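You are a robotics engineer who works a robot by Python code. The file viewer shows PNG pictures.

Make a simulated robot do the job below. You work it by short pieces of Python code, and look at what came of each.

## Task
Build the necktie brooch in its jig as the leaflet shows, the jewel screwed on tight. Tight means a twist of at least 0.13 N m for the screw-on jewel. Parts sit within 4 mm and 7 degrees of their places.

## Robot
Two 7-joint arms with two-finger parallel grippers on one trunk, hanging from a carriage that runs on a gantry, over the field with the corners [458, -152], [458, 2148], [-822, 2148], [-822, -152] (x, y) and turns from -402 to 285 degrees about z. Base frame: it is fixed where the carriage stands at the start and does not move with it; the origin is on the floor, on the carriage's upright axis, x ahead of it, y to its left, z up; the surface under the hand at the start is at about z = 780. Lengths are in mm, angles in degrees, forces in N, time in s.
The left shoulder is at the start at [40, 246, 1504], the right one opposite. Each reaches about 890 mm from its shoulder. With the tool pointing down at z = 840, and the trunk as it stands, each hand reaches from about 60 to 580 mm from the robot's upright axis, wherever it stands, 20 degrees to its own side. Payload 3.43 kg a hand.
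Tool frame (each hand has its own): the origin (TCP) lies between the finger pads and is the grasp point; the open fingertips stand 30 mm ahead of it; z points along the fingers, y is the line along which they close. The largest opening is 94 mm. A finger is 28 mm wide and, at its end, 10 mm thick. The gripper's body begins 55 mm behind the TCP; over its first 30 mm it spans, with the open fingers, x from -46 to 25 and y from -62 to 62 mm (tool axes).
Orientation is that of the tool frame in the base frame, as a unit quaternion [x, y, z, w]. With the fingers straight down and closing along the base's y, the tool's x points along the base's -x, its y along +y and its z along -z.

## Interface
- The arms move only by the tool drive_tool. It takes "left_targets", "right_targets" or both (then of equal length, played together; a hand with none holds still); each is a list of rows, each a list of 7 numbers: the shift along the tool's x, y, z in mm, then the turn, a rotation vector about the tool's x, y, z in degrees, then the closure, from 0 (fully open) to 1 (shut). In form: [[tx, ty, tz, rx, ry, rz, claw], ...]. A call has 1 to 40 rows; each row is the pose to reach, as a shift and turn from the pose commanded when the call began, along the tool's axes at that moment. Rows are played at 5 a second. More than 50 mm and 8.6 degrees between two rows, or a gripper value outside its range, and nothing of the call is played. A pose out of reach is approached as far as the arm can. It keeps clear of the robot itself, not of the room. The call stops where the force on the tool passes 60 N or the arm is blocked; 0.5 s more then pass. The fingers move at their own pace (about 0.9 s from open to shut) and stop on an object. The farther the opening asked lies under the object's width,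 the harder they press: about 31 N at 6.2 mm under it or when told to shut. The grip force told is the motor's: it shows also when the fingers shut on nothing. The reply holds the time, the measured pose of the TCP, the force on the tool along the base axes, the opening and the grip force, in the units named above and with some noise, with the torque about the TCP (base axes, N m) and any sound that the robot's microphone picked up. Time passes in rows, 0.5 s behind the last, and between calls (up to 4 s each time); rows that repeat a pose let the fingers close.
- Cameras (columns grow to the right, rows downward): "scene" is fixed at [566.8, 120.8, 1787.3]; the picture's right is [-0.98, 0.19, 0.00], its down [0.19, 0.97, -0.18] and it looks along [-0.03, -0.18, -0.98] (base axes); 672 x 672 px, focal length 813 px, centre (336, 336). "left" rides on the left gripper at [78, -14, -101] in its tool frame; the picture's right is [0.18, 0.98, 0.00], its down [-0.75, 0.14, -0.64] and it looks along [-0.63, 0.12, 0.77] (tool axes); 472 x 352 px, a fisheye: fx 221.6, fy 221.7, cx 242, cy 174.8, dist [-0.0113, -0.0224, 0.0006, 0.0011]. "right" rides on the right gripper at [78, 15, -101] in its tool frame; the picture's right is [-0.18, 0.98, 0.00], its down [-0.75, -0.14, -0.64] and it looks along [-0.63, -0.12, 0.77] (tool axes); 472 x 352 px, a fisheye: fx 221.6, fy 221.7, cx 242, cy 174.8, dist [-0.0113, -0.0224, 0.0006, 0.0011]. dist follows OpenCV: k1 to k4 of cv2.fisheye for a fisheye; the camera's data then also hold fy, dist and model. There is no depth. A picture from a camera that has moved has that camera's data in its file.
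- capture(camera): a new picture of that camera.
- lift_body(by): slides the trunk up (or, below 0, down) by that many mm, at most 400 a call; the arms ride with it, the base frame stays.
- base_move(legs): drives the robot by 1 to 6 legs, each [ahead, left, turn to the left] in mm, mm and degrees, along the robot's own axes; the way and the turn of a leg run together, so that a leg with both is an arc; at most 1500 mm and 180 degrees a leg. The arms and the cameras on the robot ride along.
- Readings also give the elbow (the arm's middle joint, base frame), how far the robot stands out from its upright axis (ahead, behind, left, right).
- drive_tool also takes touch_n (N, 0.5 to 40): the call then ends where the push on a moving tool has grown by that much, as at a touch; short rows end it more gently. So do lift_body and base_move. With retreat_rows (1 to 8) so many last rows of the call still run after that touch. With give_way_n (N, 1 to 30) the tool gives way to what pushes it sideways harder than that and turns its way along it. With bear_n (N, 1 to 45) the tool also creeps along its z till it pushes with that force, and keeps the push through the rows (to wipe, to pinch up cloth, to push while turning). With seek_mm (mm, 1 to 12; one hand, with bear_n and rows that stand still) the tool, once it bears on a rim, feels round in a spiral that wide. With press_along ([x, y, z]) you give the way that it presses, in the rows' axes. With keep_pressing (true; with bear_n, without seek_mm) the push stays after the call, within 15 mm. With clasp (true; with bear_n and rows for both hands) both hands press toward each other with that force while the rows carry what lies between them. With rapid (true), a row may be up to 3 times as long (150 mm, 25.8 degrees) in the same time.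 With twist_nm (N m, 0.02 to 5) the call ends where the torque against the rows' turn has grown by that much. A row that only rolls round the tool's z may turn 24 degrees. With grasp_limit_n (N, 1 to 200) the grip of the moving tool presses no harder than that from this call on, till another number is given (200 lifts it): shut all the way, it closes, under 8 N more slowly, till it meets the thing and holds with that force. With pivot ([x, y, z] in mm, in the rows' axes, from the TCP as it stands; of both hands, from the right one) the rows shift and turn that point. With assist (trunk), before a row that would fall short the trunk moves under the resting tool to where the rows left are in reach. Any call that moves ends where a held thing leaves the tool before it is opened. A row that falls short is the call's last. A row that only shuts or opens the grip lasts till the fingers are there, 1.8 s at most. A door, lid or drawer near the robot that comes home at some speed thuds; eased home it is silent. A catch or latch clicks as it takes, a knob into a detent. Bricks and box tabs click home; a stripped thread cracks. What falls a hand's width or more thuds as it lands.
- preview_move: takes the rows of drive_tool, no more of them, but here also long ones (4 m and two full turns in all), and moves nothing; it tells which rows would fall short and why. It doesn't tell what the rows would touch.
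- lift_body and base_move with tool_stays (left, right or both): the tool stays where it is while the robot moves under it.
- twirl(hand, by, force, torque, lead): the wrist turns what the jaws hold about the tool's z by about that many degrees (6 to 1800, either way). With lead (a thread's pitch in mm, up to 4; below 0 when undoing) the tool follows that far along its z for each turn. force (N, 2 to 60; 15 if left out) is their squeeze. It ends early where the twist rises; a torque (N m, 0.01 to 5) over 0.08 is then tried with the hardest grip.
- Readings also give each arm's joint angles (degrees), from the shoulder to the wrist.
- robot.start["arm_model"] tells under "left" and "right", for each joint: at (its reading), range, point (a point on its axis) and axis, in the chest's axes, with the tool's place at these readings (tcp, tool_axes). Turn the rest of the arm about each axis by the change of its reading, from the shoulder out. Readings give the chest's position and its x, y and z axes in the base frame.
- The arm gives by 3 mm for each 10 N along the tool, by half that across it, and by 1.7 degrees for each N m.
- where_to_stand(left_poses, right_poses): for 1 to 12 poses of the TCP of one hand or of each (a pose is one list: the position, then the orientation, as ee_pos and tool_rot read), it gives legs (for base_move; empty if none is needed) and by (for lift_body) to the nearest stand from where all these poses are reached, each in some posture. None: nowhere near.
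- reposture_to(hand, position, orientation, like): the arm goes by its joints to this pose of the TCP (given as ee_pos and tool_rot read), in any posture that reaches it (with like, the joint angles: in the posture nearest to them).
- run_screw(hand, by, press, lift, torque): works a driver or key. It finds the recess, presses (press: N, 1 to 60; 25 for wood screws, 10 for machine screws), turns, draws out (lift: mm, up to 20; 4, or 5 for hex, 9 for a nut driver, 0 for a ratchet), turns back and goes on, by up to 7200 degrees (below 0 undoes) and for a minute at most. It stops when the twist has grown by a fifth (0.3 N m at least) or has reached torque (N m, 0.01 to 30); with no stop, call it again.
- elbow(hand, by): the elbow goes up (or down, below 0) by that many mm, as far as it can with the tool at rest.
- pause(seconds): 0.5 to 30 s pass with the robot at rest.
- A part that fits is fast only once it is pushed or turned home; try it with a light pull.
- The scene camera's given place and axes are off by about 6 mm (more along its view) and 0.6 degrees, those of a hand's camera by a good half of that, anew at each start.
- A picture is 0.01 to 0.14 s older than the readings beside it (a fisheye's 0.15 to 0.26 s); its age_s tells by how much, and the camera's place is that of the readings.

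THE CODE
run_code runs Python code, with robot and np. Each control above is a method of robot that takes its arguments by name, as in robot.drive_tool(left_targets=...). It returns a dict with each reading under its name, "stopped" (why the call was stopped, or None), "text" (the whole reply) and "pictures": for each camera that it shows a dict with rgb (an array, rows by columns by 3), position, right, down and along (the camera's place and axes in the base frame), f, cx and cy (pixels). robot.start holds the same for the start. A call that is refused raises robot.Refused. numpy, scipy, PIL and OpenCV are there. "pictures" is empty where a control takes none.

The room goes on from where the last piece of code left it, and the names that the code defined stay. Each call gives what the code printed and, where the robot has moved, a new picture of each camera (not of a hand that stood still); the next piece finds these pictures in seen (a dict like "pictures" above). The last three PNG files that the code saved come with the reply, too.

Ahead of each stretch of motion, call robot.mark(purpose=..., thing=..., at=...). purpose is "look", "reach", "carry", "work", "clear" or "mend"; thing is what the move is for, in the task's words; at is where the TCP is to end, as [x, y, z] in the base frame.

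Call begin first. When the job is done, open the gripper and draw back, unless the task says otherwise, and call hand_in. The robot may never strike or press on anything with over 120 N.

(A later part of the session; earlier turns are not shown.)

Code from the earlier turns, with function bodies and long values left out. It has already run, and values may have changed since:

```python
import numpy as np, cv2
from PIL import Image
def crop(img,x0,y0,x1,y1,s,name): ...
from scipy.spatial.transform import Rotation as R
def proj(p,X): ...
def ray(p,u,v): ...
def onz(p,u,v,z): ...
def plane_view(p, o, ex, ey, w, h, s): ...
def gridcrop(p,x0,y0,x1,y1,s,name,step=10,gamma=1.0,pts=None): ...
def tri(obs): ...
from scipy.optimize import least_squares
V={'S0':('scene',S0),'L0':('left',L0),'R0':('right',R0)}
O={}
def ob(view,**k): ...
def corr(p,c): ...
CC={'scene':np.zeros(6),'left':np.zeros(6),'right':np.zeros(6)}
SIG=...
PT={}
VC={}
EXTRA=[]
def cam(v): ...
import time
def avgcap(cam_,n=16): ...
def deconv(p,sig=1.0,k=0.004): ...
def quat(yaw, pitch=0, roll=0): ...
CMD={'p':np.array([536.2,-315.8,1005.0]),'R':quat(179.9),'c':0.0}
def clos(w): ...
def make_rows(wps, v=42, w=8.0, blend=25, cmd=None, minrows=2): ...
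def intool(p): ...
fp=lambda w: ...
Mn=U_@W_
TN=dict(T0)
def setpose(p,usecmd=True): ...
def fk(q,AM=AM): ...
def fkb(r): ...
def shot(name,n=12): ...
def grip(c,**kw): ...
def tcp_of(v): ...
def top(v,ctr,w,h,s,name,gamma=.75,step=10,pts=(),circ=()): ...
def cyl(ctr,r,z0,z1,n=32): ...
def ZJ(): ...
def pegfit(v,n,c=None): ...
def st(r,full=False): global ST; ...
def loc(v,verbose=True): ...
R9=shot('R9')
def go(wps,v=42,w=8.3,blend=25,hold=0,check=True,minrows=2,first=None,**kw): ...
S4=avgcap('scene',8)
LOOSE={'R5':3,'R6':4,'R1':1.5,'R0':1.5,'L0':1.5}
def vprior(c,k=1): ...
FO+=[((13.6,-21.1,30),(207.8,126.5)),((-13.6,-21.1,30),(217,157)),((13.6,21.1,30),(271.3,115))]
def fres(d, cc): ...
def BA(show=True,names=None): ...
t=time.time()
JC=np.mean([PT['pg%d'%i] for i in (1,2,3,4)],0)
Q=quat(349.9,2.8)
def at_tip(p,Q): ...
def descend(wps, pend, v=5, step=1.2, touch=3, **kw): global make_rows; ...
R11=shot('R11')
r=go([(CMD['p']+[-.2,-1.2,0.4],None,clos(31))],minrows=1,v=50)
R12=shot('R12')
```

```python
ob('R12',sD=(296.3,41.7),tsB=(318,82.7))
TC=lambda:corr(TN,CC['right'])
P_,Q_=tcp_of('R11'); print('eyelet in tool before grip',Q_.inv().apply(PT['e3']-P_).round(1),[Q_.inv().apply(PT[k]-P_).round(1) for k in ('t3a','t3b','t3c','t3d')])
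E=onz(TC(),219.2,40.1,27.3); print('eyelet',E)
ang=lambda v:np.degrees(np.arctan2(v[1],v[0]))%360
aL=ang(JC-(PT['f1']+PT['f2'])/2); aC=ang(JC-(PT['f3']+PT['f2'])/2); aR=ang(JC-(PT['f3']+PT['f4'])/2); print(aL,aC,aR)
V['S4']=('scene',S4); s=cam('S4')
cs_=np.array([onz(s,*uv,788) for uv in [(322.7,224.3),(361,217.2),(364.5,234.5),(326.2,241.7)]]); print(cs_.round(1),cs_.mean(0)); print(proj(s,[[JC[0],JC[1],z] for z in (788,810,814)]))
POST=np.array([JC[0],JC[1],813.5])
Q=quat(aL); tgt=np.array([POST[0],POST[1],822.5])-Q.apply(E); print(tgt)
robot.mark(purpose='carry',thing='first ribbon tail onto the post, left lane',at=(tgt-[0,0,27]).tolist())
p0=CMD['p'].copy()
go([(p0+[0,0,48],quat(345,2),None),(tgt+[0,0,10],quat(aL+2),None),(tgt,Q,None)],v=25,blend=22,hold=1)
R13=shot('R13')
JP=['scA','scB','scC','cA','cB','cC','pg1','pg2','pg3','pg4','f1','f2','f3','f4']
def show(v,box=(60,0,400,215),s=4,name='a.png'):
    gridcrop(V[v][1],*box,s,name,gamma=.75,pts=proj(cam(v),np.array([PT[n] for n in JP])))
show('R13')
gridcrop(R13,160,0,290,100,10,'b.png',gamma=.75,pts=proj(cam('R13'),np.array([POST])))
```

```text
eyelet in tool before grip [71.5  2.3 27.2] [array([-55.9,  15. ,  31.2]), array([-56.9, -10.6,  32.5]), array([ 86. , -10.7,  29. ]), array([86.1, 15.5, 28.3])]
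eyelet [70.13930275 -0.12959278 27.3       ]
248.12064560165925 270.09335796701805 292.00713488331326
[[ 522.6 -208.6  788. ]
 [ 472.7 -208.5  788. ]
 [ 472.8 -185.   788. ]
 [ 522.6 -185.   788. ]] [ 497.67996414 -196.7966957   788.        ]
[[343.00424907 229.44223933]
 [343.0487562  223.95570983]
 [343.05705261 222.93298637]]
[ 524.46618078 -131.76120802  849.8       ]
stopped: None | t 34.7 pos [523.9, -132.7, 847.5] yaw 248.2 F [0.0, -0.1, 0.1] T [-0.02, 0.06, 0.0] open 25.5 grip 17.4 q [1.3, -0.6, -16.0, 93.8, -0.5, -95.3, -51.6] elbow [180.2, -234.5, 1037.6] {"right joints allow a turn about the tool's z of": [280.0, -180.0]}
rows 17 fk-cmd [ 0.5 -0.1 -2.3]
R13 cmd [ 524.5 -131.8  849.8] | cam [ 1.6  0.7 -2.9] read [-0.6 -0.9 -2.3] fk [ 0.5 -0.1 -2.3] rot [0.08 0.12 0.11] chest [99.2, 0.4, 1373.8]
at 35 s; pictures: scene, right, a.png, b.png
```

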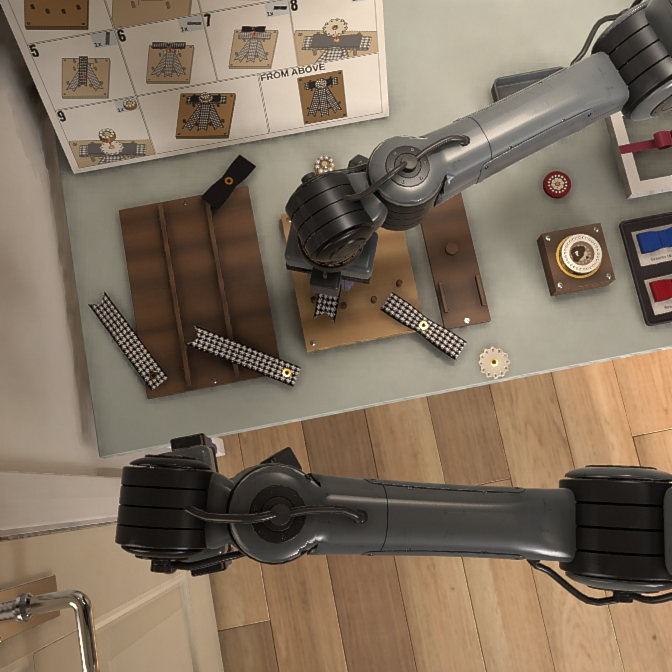

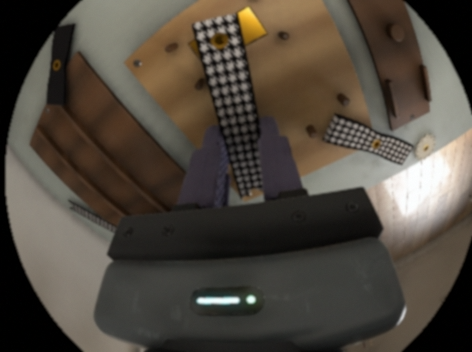

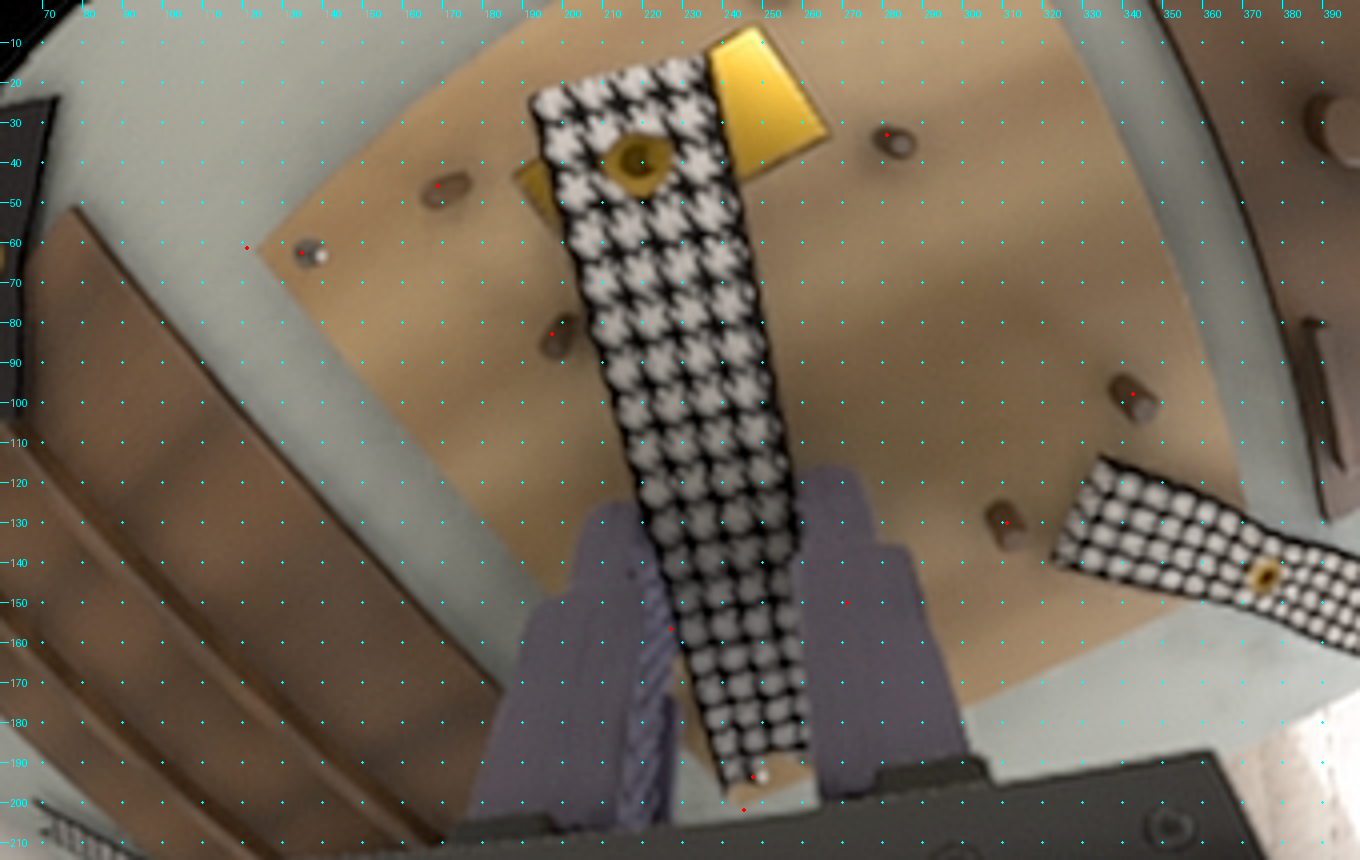

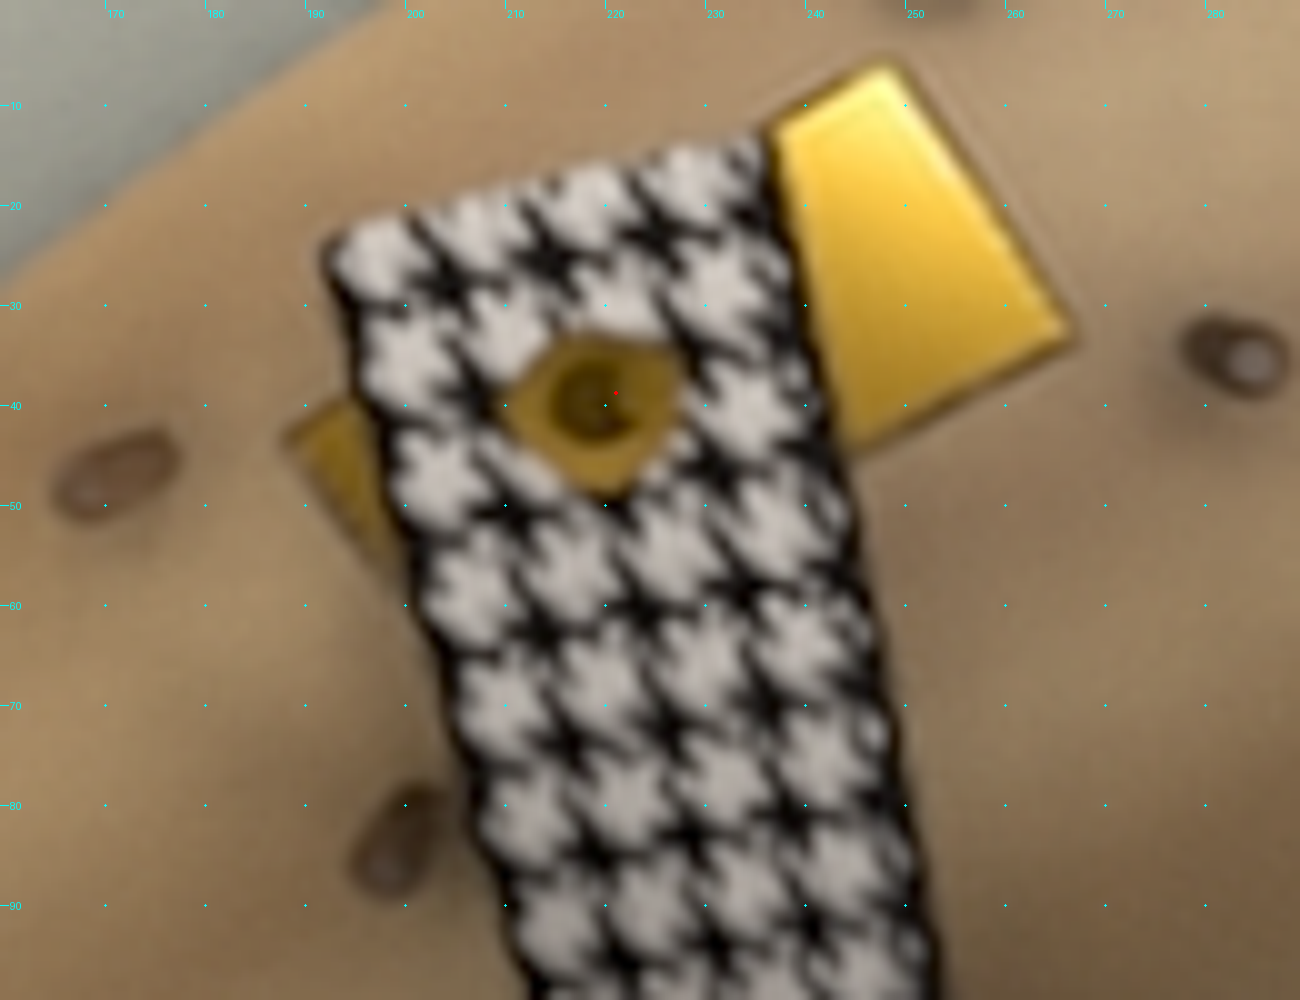

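```python
ob('R13',scA=(137,62.8),cA=(123.3,61.6),pg1=(171.1,47),pg4=(283.1,35.1),pg3=(199.6,83.4),f3=(311,130.6),f4=(343.1,99),qA=(187.8,43.2),qB=(248.3,4.8),qC=(267.2,33.3),eb=(375.8,143.6),trB=(78,50.5),bwa=(334.5,113),bwb=(322,140))
ob('S4',qA=(322.2,223.9),qB=(361.2,216.7),qC=(364.9,234.8),qD=(325.8,242.1))
BA(names=['cA','qA','qB','qC','eb','trB'])
JC=np.mean([PT['pg%d'%i] for i in (1,2,3,4)],0); print('centre',JC)
c=cam('R13'); zj=ZJ(); qq=[onz(c,*O[k]['R13'],zj) for k in ('qA','qB','qC')]; print(np.round(qq,1),(qq[0]+qq[2])/2)
s=cam('S4'); print(np.mean([onz(s,*O[k]['S4'],zj) for k in ('qA','qB','qC','qD')],0))
P_,Q_=tcp_of('R13'); E=onz(TC(),219.1,39.9,27.3); print('eyelet',P_+Q_.apply(E))
ctr=(qq[0]+qq[2])/2; print(proj(c,np.array([ctr[0],ctr[1],zj+25])))
```

```text
scene [ 2.76  0.37  3.39  0.04 -0.28  0.12] +- [2.54 2.79 2.46 0.16 0.14 0.13]
left [ 1.57  0.86  2.89 -0.06  0.19  0.18] +- [1.48 1.58 1.85 0.21 0.21 0.21]
right [ 0.1   0.64 -1.7  -0.17 -0.23 -0.18] +- [0.29 0.71 0.78 0.1  0.11 0.12]
finger dx,dz [ 2.36 -0.03]
cA [ 573.4 -232.9  787.9] [0.5 0.4 1.2] {}
eb [425.3 -54.5 794.8] [0.5 0.6 1.2] {}
trB [ 608.3 -281.1  779. ] [0.6 0.6 1.3] {}
pB [ 472.7 -217.2  790.6] [0.4 0.4 1.4] {'R0': [-1.2, 0.8]}
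kA [ 524.4 -184.7  787.9] [0.5 0.4 1.3] {'R2': [0.2, -1.3]}
tsB [ 338.4 -246.4  778.7] [0.6 0.5 1.5] {'R0': [0.2, -1.4]}
qA [ 523.4 -209.1  788.2] [0.5 0.4 1.7] {}
qB [ 472.1 -209.8  785.5] [0.4 0.4 2.1] {}
qC [ 472.5 -184.3  788.2] [0.4 0.4 1.6] {}
R0 [ 438.8 -314.5 1005.2] [1.4 0.7 0.9] [-0.02  0.06  0.  ]
R1 [ 536.4 -314.7 1004.1] [-0.9  1.1 -1.3] [ 0.16  0.22 -0.07]
R2 [ 496.  -204.4  865.5] [ 0.1  0.3 -0. ] [-0.01 -0.07 -0.14]
R3 [ 501.  -205.5  828.7] [-0.2  0.7 -0.3] [-0.05  0.14 -0.08]
R5 [ 501.1 -231.8  849.4] [ 0.5  2.5 -1.1] [-0.11 -0.21 -0.11]
R6 [ 499.5 -199.5  834.8] [-1.2 -1.6 -0.7] [ 0.21  0.06 -1.85]
R7 [ 496.3 -196.5  828.1] [-0.3 -0.5 -0.7] [-0.05  0.01  0.18]
R8 [ 497.3 -197.8  828.5] [ 0.2 -0.2 -0.1] [-0.04  0.03  0.12]
R9 [ 494.9 -197.2  823.3] [-0.2 -0.4 -0.1] [-0.04  0.    0.18]
R10 [ 322.5 -189.7  839.2] [ 0.1 -1.2  0.6] [-0.15  0.04  0.01]
R11 [ 312.8 -183.6  809.9] [-0.3 -0.1 -0.6] [-0.01 -0.    0.06]
R12 [ 313.9 -185.7  810.3] [-0.3  0.5  0. ] [ 0.04  0.03 -0.16]
R13 [ 524.8 -133.   849.5] [-0.1 -1.1  1.6] [ 0.06 -0.11  0.33]
centre [ 498.47521371 -196.70625514  796.31413432]
[[ 523.5 -209.2  788. ]
 [ 472.3 -209.6  788. ]
 [ 472.5 -184.2  788. ]] [ 497.98807268 -196.72703693  787.95523698]
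[ 497.82583509 -196.6969674   787.95523698]
eyelet [ 499.25340756 -198.48024024  822.01372128]
[223.98829587  39.74472141]
at 35 s; pictures: none, as the robot has not moved
```

```python
POST=np.array([497.8,-196.75,813.])
JP=['scA','scB','scC','cA','cB','cC','pg1','pg2','pg3','pg4','f1','f2','f3','f4','qA','qB','qC']
def track(v0,v1,names=None,half=9,srch=7):
    # carry the picked features of view v0 over to a nearby view v1 by matching patches
    VC[v1]=VC[v0].copy(); c0,c1=cam(v0),cam(v1); out={}
    for n in O:
        if v0 in O[n] and n in PT and (names is None or n in names):
            X=onz(c0,*O[n][v0],PT[n][2]); sc_=np.linalg.norm(X-c0['position'])/221.; s=4/sc_
            A=plane_view(c0,X,[1,0,0],[0,1,0],2*half*sc_+1e-6,2*half*sc_+1e-6,s).astype(np.float32); B=plane_view(c1,X,[1,0,0],[0,1,0],2*(half+srch)*sc_+1e-6,2*(half+srch)*sc_+1e-6,s).astype(np.float32)
            m=cv2.matchTemplate(B,A,cv2.TM_CCOEFF_NORMED); _,mx,_,(i,j)=cv2.minMaxLoc(m)
            if mx>.9:
                uv=proj(c1,X+np.array([i-srch*4,j-srch*4,0])/s); O[n][v1]=tuple(uv); out[n]=round(mx,2)
    print(out); loc(v1)
go([(CMD['p']+[-1.45,1.75,-4],None,None)],v=2.5,hold=1)
R14=shot('R14'); track('R13','R14',JP)
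P_,Q_=tcp_of('R14'); print('eyelet',P_+Q_.apply(E))
gridcrop(R14,180,0,275,70,14,'b.png',gamma=.65,pts=proj(cam('R14'),np.array([POST])))
```

```text
stopped: None | t 35.8 pos [522.2, -131.0, 845.6] yaw 248.2 F [0.2, 0.1, 0.2] T [-0.03, 0.01, 0.03] open 25.5 grip 18.0 q [1.1, -0.5, -16.3, 93.6, -0.5, -94.8, -51.4] elbow [175.3, -232.0, 1035.3] {"right joints allow a turn about the tool's z of": [280.0, -180.0]}
rows 5 fk-cmd [ 0.6 -0.5 -1.1]
R14 cmd [ 523.  -130.   845.8] | cam [ 1.2  0.  -2. ] read [-0.8 -1.  -0.2] fk [ 0.6 -0.5 -1.1] rot [0.1  0.08 0.19] chest [99.3, 0.4, 1373.8]
{'scA': 0.98, 'cA': 0.99, 'pg1': 0.98, 'pg4': 0.99, 'f3': 0.99, 'f4': 1.0, 'qB': 0.95, 'qC': 0.99}
R14 true tcp [ 523.45 -131.12  845.12] true-read [ 0.1 -0.7  0.2] true-cmd [ 0.4 -1.1 -0.7] rot-cmd [0.1  0.11 0.1 ] yaw 248.22 tip [ 523.4  -131.07  815.12]
{'scA': [0.1, 0.3], 'cA': [0.1, -0.1], 'pg1': [0.0, -0.1], 'pg4': [-0.2, -0.2], 'f3': [0.3, 0.3], 'f4': [-0.6, 0.1], 'qB': [-0.2, -1.1], 'qC': [0.3, 0.1]}
eyelet [ 497.51867566 -196.50569877  817.74917334]
at 36 s; pictures: scene, right, b.png
```

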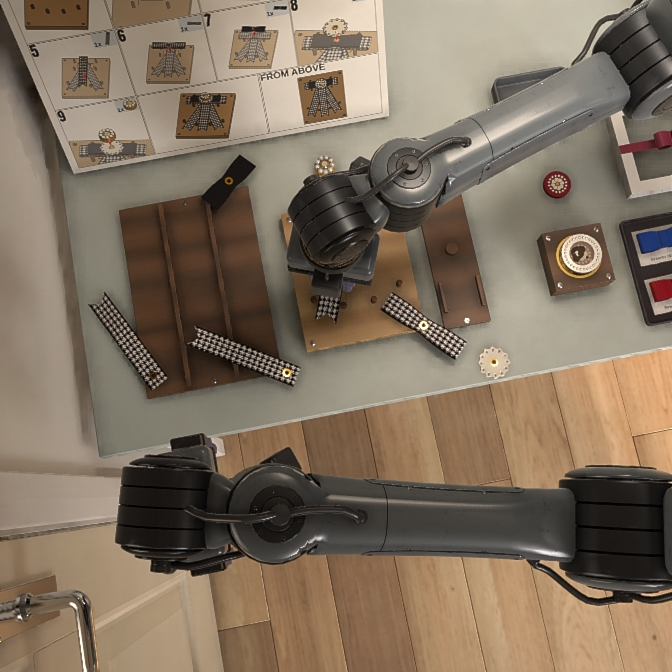

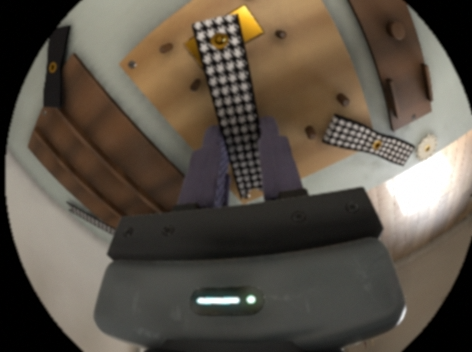

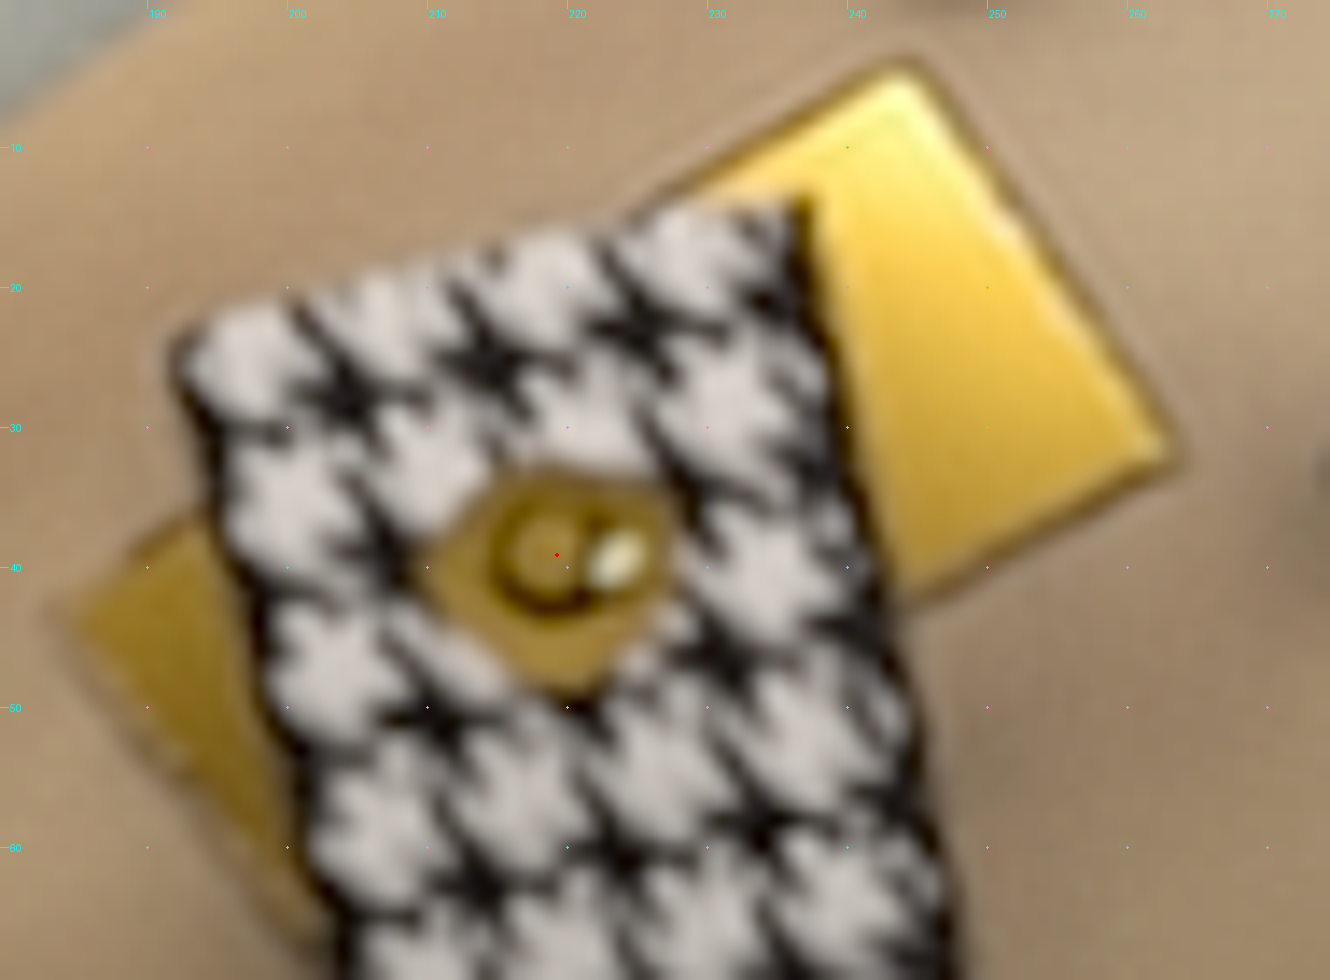

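```python
p0=CMD['p'].copy()
r=go([(p0+[0.2,-0.2,-6],None,None),(p0+[0.2,-0.2,-23],None,None)],v=2.0,touch_n=3)
R15=shot('R15'); VC['R15']=VC['R14'].copy()
show('R15')
gridcrop(R15,180,0,275,70,14,'b.png',gamma=.65,pts=proj(cam('R15'),np.array([POST])))
```

```text
stopped: stopped in row 3 (right hand): the force on the tool changed by as much as was asked; the commanded pose now lies on the row's line, as far along as the tool got | t 37.0 pos [521.9, -130.4, 843.6] yaw 248.2 F [1.0, 0.4, 0.3] T [0.02, 0.01, -0.02] open 25.5 grip 17.8 q [1.1, -0.4, -16.5, 93.4, -0.5, -94.6, -51.2] elbow [175.2, -234.7, 1035.3] {"right joints allow a turn about the tool's z of": [290.0, -180.0]}
rows 13 cmd now [ 523.1 -130.1  843.4]
R15 cmd [ 523.1 -130.1  843.4] | cam [-1.2  0.5 -0.3] read [-1.2 -0.3  0.2] fk [ 0.2 -0.  -0.1] rot [0.04 0.14 0.16] chest [99.3, 0.4, 1373.8]
at 37 s; pictures: scene, a.png, b.png
```

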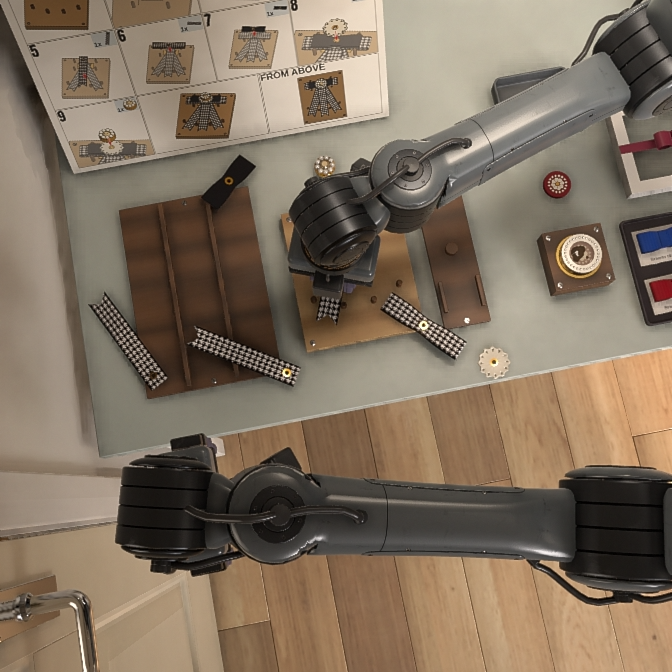

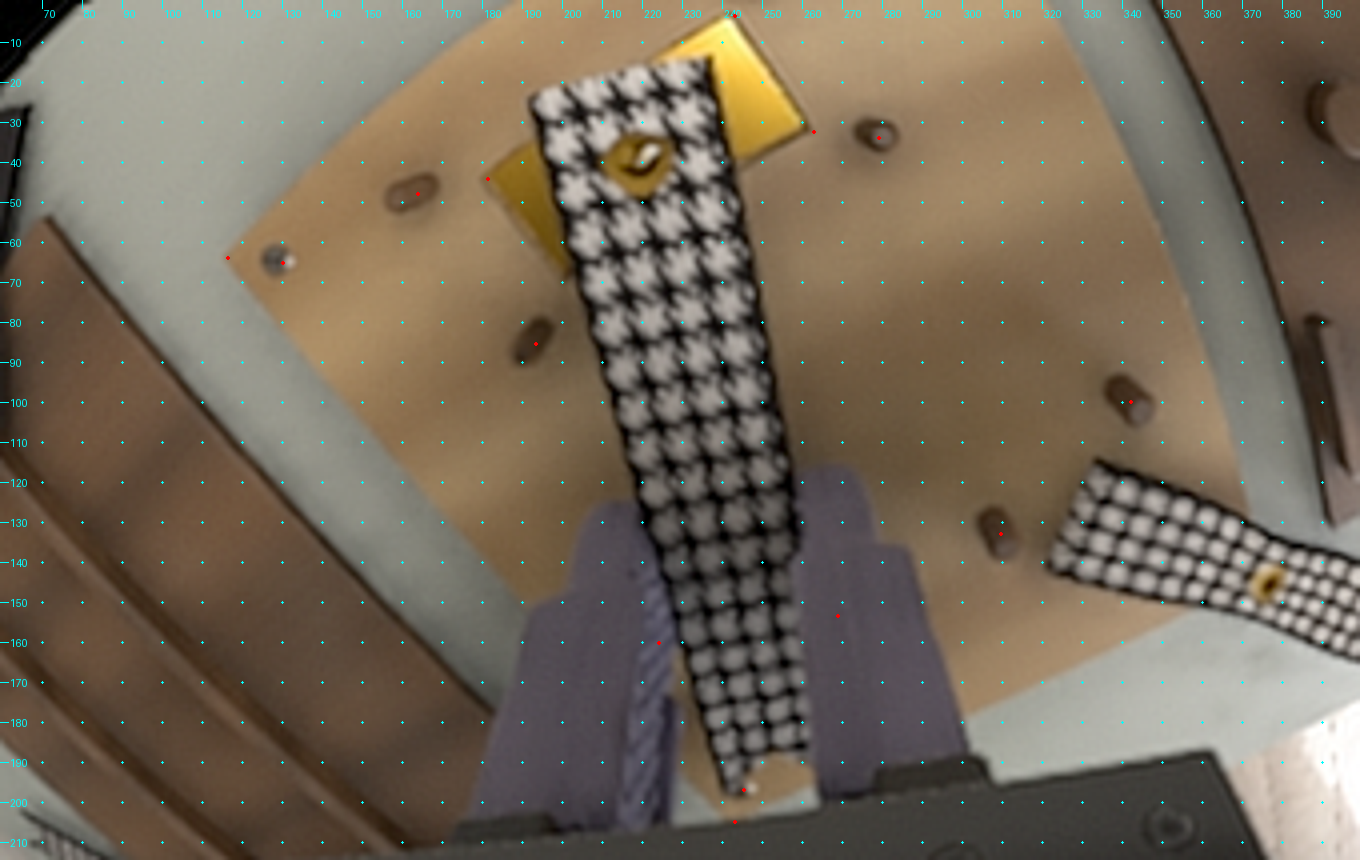

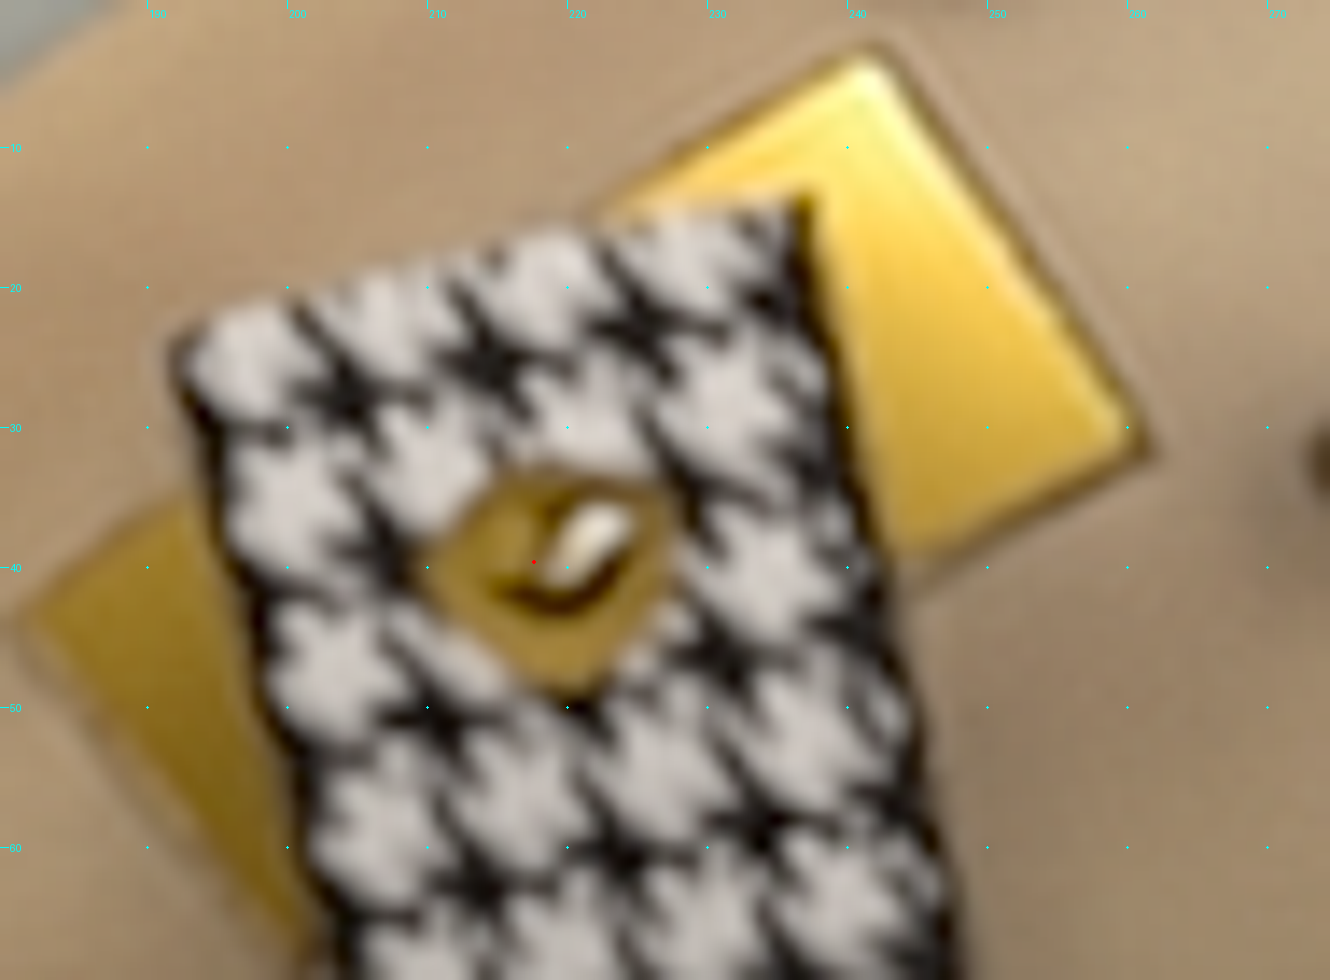

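```python
track('R14','R15',JP)
P_,Q_=tcp_of('R15'); print('eyelet',P_+Q_.apply(E))
for v,uv in (('R13',(222.6,38.6)),('R14',(218.8,39.2)),('R15',(215.8,38.3))): print(v,onz(cam(v),*uv,814).round(2))
def strip(vs,box,s,name,gamma=.65):
    ims=[]
    for v in vs:
        gridcrop(V[v][1],*box,s,'/tmp/t.jpg',gamma=gamma,step=5); ims.append(np.array(Image.open('/tmp/t.jpg')))
    Image.fromarray(np.hstack(ims)).save(name)
strip(['R12','R13','R14','R15'],(207,28,232,53),15,'a.png')
for v in ('R13','R14','R15'): print(V[v][1]['age_s'],V[v][1]['pf'].round(2),V[v][1]['q'])
```

```text
{'scA': 0.99, 'cA': 0.99, 'pg1': 0.98, 'pg4': 0.99, 'f3': 0.98, 'f4': 0.99, 'qB': 0.97, 'qC': 0.98}
R15 true tcp [ 522.39 -129.8   843.11] true-read [-0.3  0.3 -0.2] true-cmd [-0.7  0.3 -0.3] rot-cmd [0.07 0.17 0.15] yaw 248.27 tip [ 522.31 -129.77  813.11]
{'scA': [-0.1, 0.2], 'cA': [0.1, 0.0], 'pg1': [0.2, -0.2], 'pg4': [-0.3, -0.1], 'f3': [0.2, 0.0], 'f4': [-0.7, 0.1], 'qB': [-0.1, -1.5], 'qC': [0.5, 0.3]}
eyelet [ 496.48462697 -195.22574064  815.81415576]
R13 [ 498.14 -197.84  814.  ]
R14 [ 497.91 -196.9   814.  ]
R15 [ 497.7 -197.1  814. ]
Traceback (most recent call last):
  File "code31", line 11, in <module>
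    for v in ('R13','R14','R15'): print(V[v][1]['age_s'],V[v][1]['pf'].round(2),V[v][1]['q'])
                                                                                ~~~~~~~^^^^^
KeyError: 'q'
at 37 s; pictures: a.png
```

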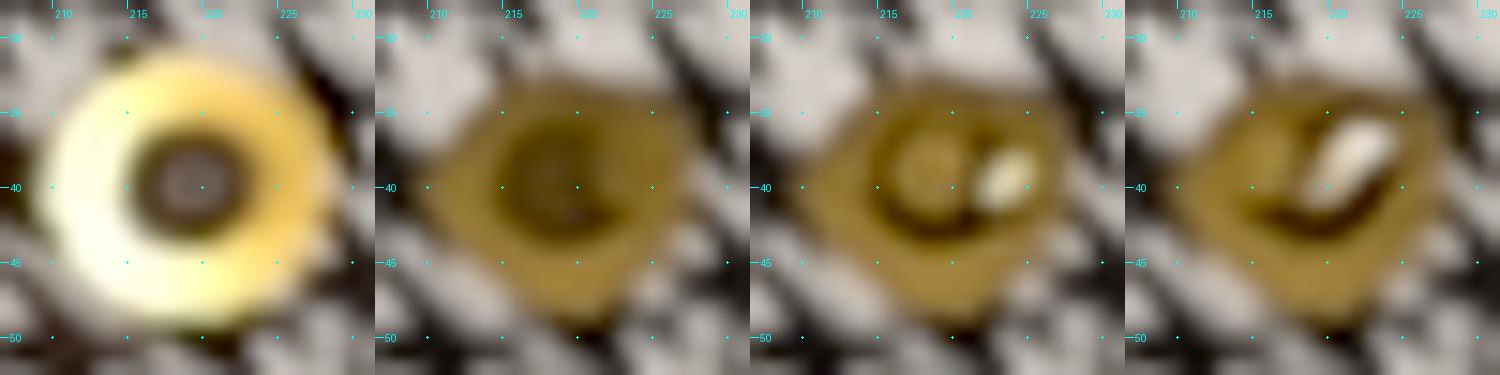

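```python
POST=np.array([497.8,-196.9,813.])
def steps(ds,c=None,**kw):
    # explicit small rows, given as base-frame shifts from the commanded pose
    global make_rows
    mr=make_rows; c=CMD['c'] if c is None else c
    path=[(CMD['p']+d,CMD['R'],c) for d in np.array(ds,float)]; rows=[[*CMD['R'].inv().apply(d).round(3).tolist(),0,0,0,c] for d in np.array(ds,float)]
    make_rows=lambda *a,**k:(rows,path)
    try: return go(None,**kw)
    finally: make_rows=mr
def thread(dx,dy,depth,up=0.0,slow=4.0,touch=3,**kw):
    ds=[[dx*.6,dy*.6,up],[dx,dy,up]]; z=up
    while z>-depth:
        z=max(z-(0.8 if z>-slow else 2.2),-depth); ds.append([dx,dy,z])
    return steps(ds,touch_n=touch,**kw)
r=thread(1.25,-1.6,20,up=.3)
R16=shot('R16'); track('R15','R16',JP)
P_,Q_=tcp_of('R16'); print('eyelet',P_+Q_.apply(E))
show('R16')
gridcrop(R16,180,0,275,70,14,'b.png',gamma=.65,pts=proj(cam('R16'),np.array([POST])))
```

```text
stopped: None | t 40.3 pos [523.0, -131.9, 823.8] yaw 248.2 F [-1.4, 0.1, 1.4] T [-0.08, 0.01, 0.01] open 25.5 grip 17.5 q [1.2, -0.5, -16.3, 90.2, -0.7, -91.5, -51.2] elbow [176.8, -233.8, 1035.8] {"right joints allow a turn about the tool's z of": [300.0, -190.0]}
rows 16 fk-cmd [-0.9  1.2  0.6]
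R16 cmd [ 524.3 -131.7  823.4] | cam [ 0.  -0.1  0.4] read [-1.3 -0.2  0.4] fk [-0.9  1.2  0.6] rot [0.07 0.06 0.19] chest [99.3, 0.4, 1373.9]
{'scA': 0.91, 'cA': 0.99, 'pg1': 0.96, 'pg4': 0.98, 'f3': 0.99, 'f4': 0.98, 'qB': 0.96, 'qC': 0.98}
R16 true tcp [ 523.43 -131.39  824.71] true-read [-0.3 -0.1  0.9] true-cmd [-0.9  0.3  1.3] rot-cmd [0.14 0.06 0.12] yaw 248.24 tip [ 523.4  -131.32  794.71]
{'scA': [-0.5, 0.3], 'cA': [0.2, -0.1], 'pg1': [0.1, -0.2], 'pg4': [-0.0, -0.0], 'f3': [0.4, 0.3], 'f4': [-0.7, 0.0], 'qB': [-0.3, -3.2], 'qC': [0.9, 0.1]}
eyelet [ 497.5334511  -196.76381715  797.27773249]
at 40 s; pictures: scene, right, a.png, b.png
```

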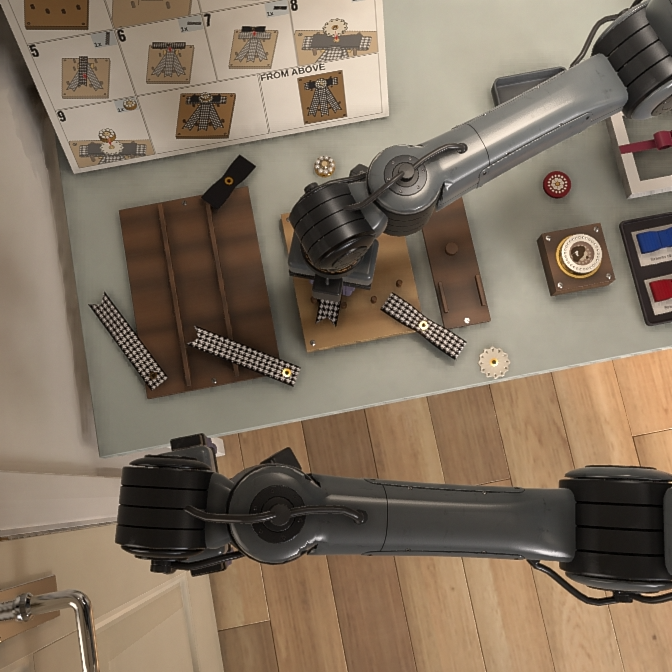

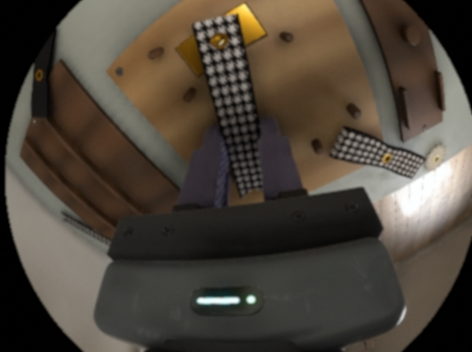

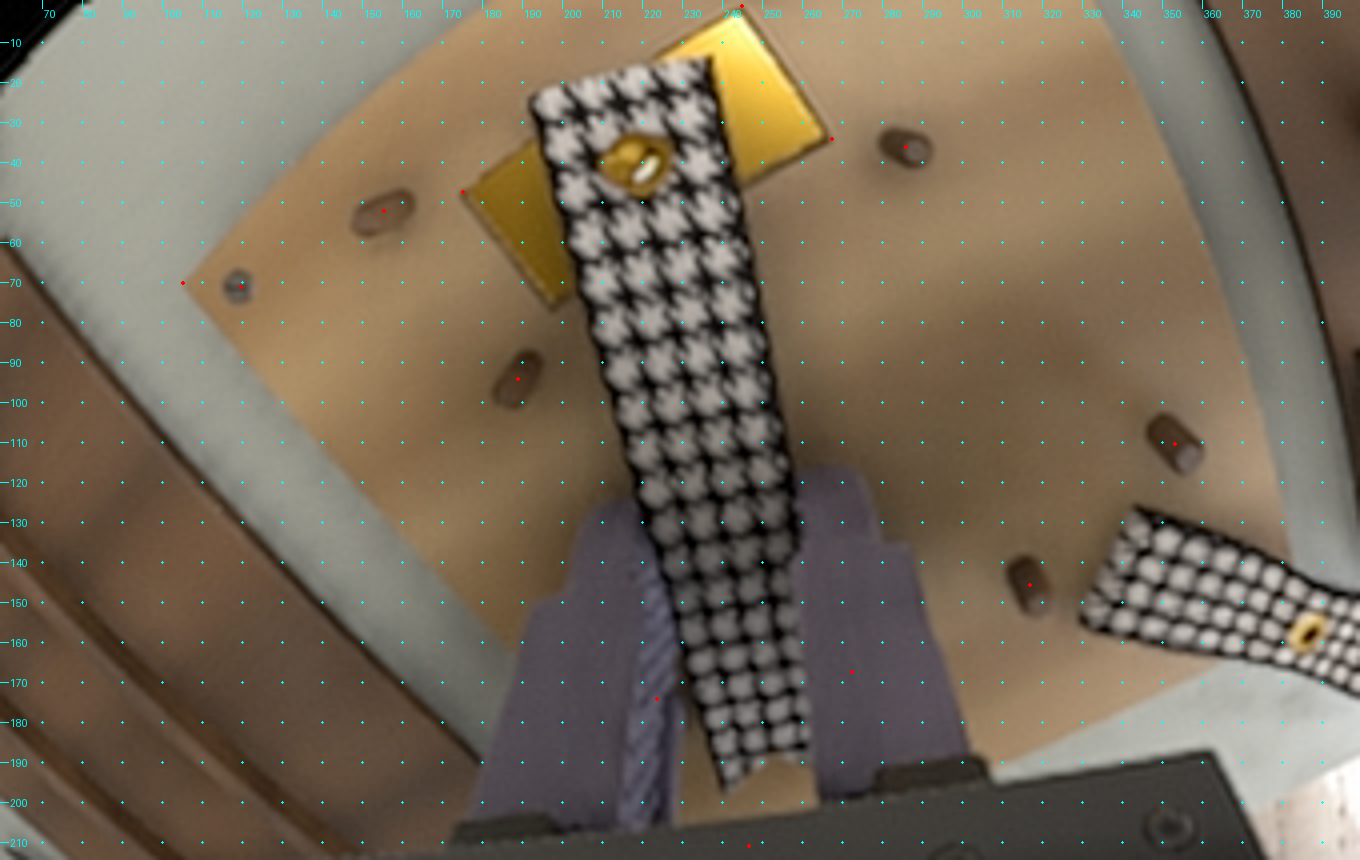

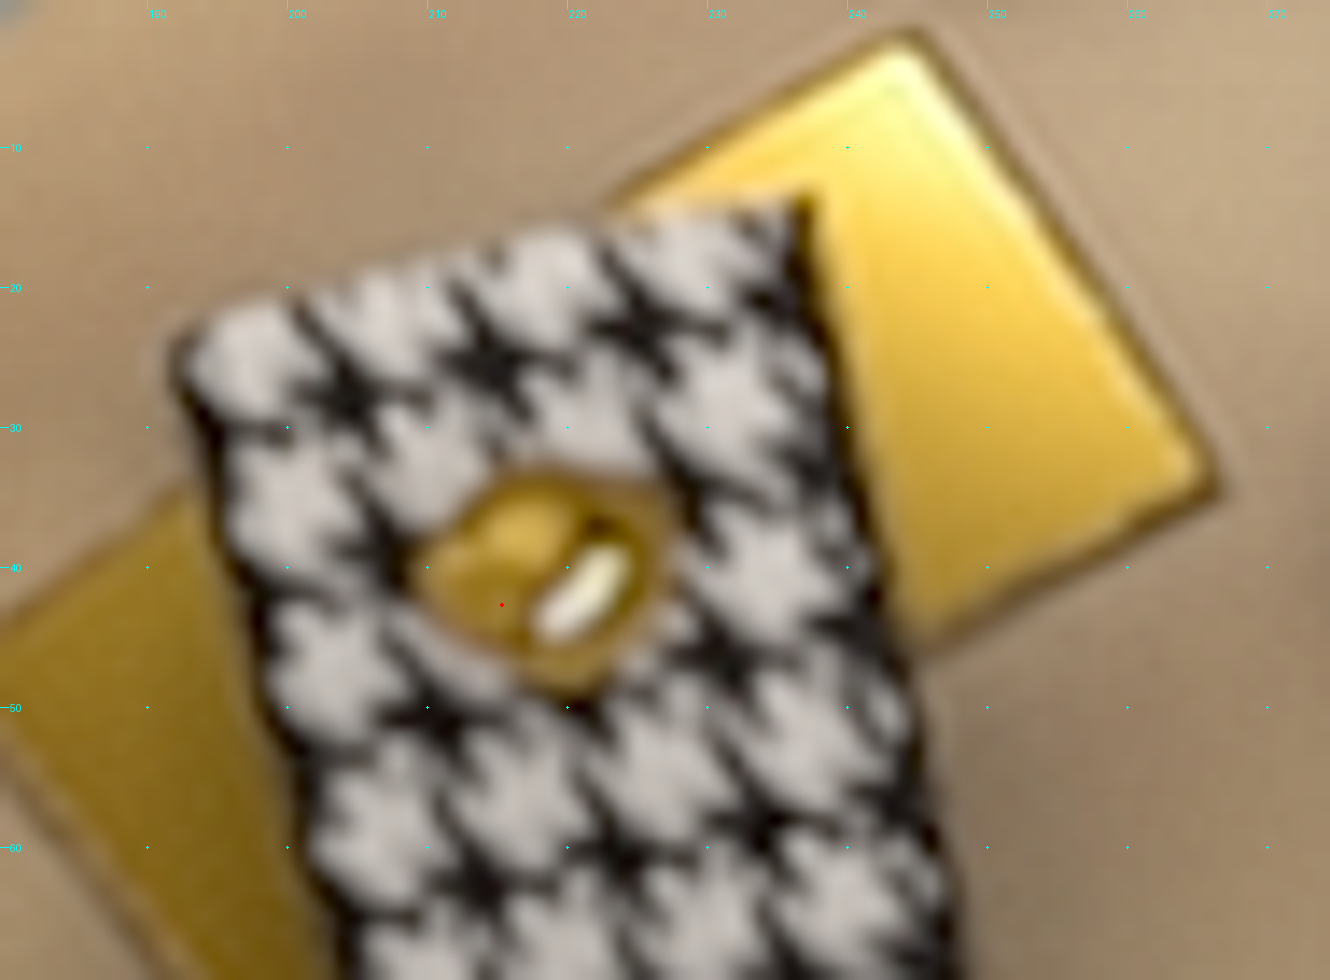

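```python
r=steps([[-.4,.2,-1.1*i] for i in range(1,9)],touch_n=3)
R17=shot('R17'); track('R16','R17',JP)
P_,Q_=tcp_of('R17'); print('eyelet',P_+Q_.apply(E))
show('R17')
for k in ('e2','t2a','t2b','t2c','t2d','trs','trA','trB'): print(k,PT[k].round(1))
```

```text
stopped: stopped in row 2 (right hand): the force on the tool changed by as much as was asked; the commanded pose now lies on the row's line, as far along as the tool got | t 41.3 pos [523.1, -132.0, 823.8] yaw 248.2 F [0.2, -0.1, 0.1] T [-0.05, -0.02, 0.0] open 25.5 grip 17.6 q [1.2, -0.5, -16.2, 90.2, -0.8, -91.5, -51.2] elbow [176.8, -233.8, 1035.8] {"right joints allow a turn about the tool's z of": [300.0, -190.0]}
rows 8 cmd now [ 524.3 -131.7  823.4]
R17 cmd [ 524.3 -131.7  823.4] | cam [ 0.  -0.3  0.4] read [-1.2 -0.3  0.4] fk [-0.6  0.6  0.5] rot [0.1  0.03 0.19] chest [99.4, 0.3, 1373.8]
{'scA': 0.94, 'cA': 1.0, 'pg1': 0.99, 'pg4': 0.99, 'f3': 0.99, 'f4': 1.0, 'qB': 1.0, 'qC': 0.96}
R17 true tcp [ 523.5  -131.57  823.67] true-read [-0.4  0.  -0.1] true-cmd [-0.8  0.1  0.2] rot-cmd [0.17 0.11 0.12] yaw 248.24 tip [ 523.44 -131.48  793.67]
{'scA': [-0.1, 0.0], 'cA': [0.2, -0.0], 'pg1': [0.1, -0.1], 'pg4': [-0.2, 0.1], 'f3': [0.5, 0.3], 'f4': [-0.7, -0.0], 'qB': [-0.4, -3.2], 'qC': [0.8, 0.2]}
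eyelet [ 497.58637742 -196.93277204  796.22110198]
e2 [603.1 -30.3 782.5]
t2a [ 704.9 -107.9  797.9]
t2b [718.  -88.  794.2]
t2c [584.3 -34.  777.7]
t2d [597.8 -12.  780.6]
trs [694.3 -38.5 776.4]
trA [ 778.  -281.1  779. ]
trB [ 608.3 -281.1  779. ]
at 41 s; pictures: scene, a.png
```

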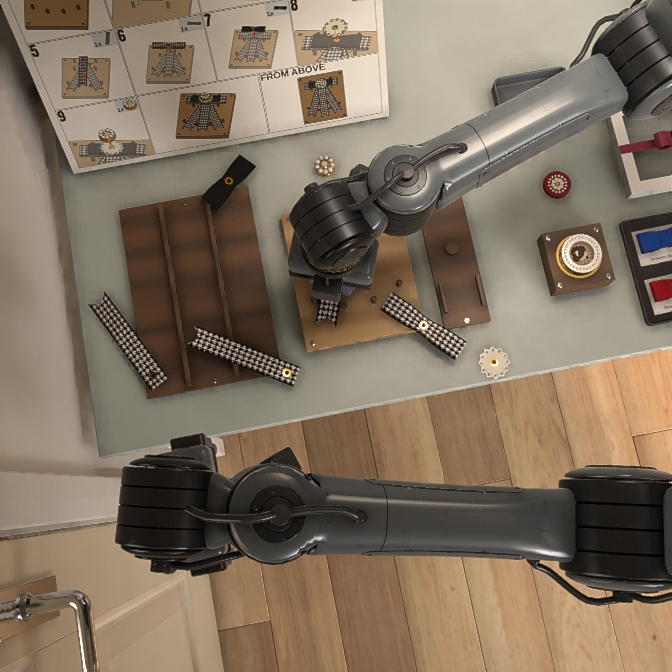

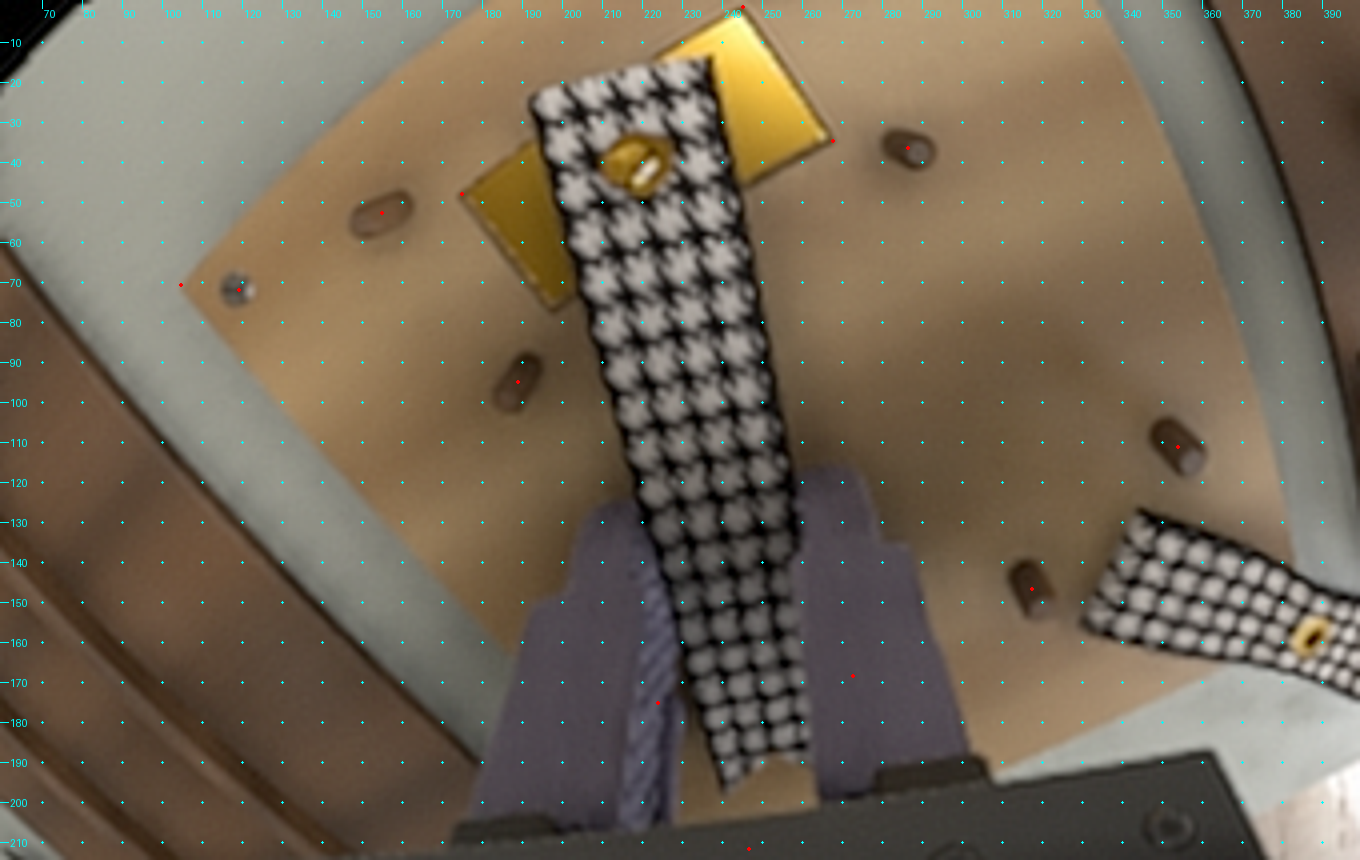

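```python
s=cam('S0')
print('ridge',[onz(s,*uv,786.7).round(1) for uv in ((219,280),(228,330),(236.3,375))])
tm=(PT['t2a']+PT['t2b'])/2; u=PT['e2']-tm; yaw2=ang(u); u/=np.linalg.norm(u); print(yaw2)
Q2=R.from_euler('y',-7.8,degrees=True)*quat(yaw2); print(Q2.as_matrix().round(3))
g2=PT['e2']-66*u; g2[2]=786.7+(g2[0]-665)*.137; print(g2)
TIP=35.0
def at_tip(p,Q,up=0): return np.array(p,float)-Q.apply([0,0,TIP+up])
robot.mark(purpose='clear',thing='first ribbon tail',at=CMD['p'].tolist())
grip(clos(36))
robot.mark(purpose='reach',thing='second ribbon tail',at=at_tip(g2,Q2).tolist())
p0=CMD['p'].copy()
go([(p0+[0,0,42],quat(244),None),(at_tip(g2,Q2,42),R.from_euler('z',3,degrees=True)*Q2,clos(38)),(at_tip(g2,Q2,22),Q2,None)],v=25,blend=18,hold=1)
R18=shot('R18'); S5=avgcap('scene',8); V['S5']=('scene',S5)
gridcrop(R18,120,0,380,215,5,'a.png',gamma=.75,pts=proj(cam('R18'),np.array([PT[k] for k in ('e2','t2a','t2b','t2c','t2d','trs','cC','scC')])))
gridcrop(S5,270,190,430,360,7,'b.png',gamma=.75)
```

```text
ridge [array([ 665.3, -161.7,  786.7]), array([664.8, -96. , 786.7]), array([664.1, -38. , 786.7])]
148.02296193298898
[[-0.84   0.525  0.136]
 [ 0.53   0.848  0.   ]
 [-0.115  0.072 -0.991]]
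[658.75325154 -65.10290195 785.84419546]
stopped: None | t 42.1 pos [523.1, -132.1, 823.8] yaw 248.2 F [0.6, -0.1, 0.9] T [-0.03, -0.04, -0.02] open 35.8 grip 0.1 q [1.2, -0.5, -16.2, 90.2, -0.7, -91.5, -51.2] elbow [176.8, -233.8, 1035.8] {'right_mean force': [-0.07, -0.22, 0.35], "right joints allow a turn about the tool's z of": [300.0, -190.0]}
stopped: None | t 46.5 pos [649.1, -64.9, 841.2] yaw 148.0 F [-1.0, -0.4, 0.2] T [-0.02, 0.02, 0.0] open 38.8 grip 0.0 q [21.4, -7.6, -21.6, 65.5, 11.9, -80.9, 42.9] elbow [288.0, -188.3, 1072.3] {"right joints allow a turn about the tool's z of": [30.0, -360.0]}
rows 17 fk-cmd [-0.5 -0.6  0.2]
R18 cmd [651.  -65.1 842.3] | cam [-1.   0.1 -1.4] read [-1.9  0.2 -1.1] fk [-0.5 -0.6  0.2] rot [-0.11  0.19  0.24] chest [99.3, 0.3, 1374.2]
at 47 s; pictures: scene, right, a.png, b.png
```

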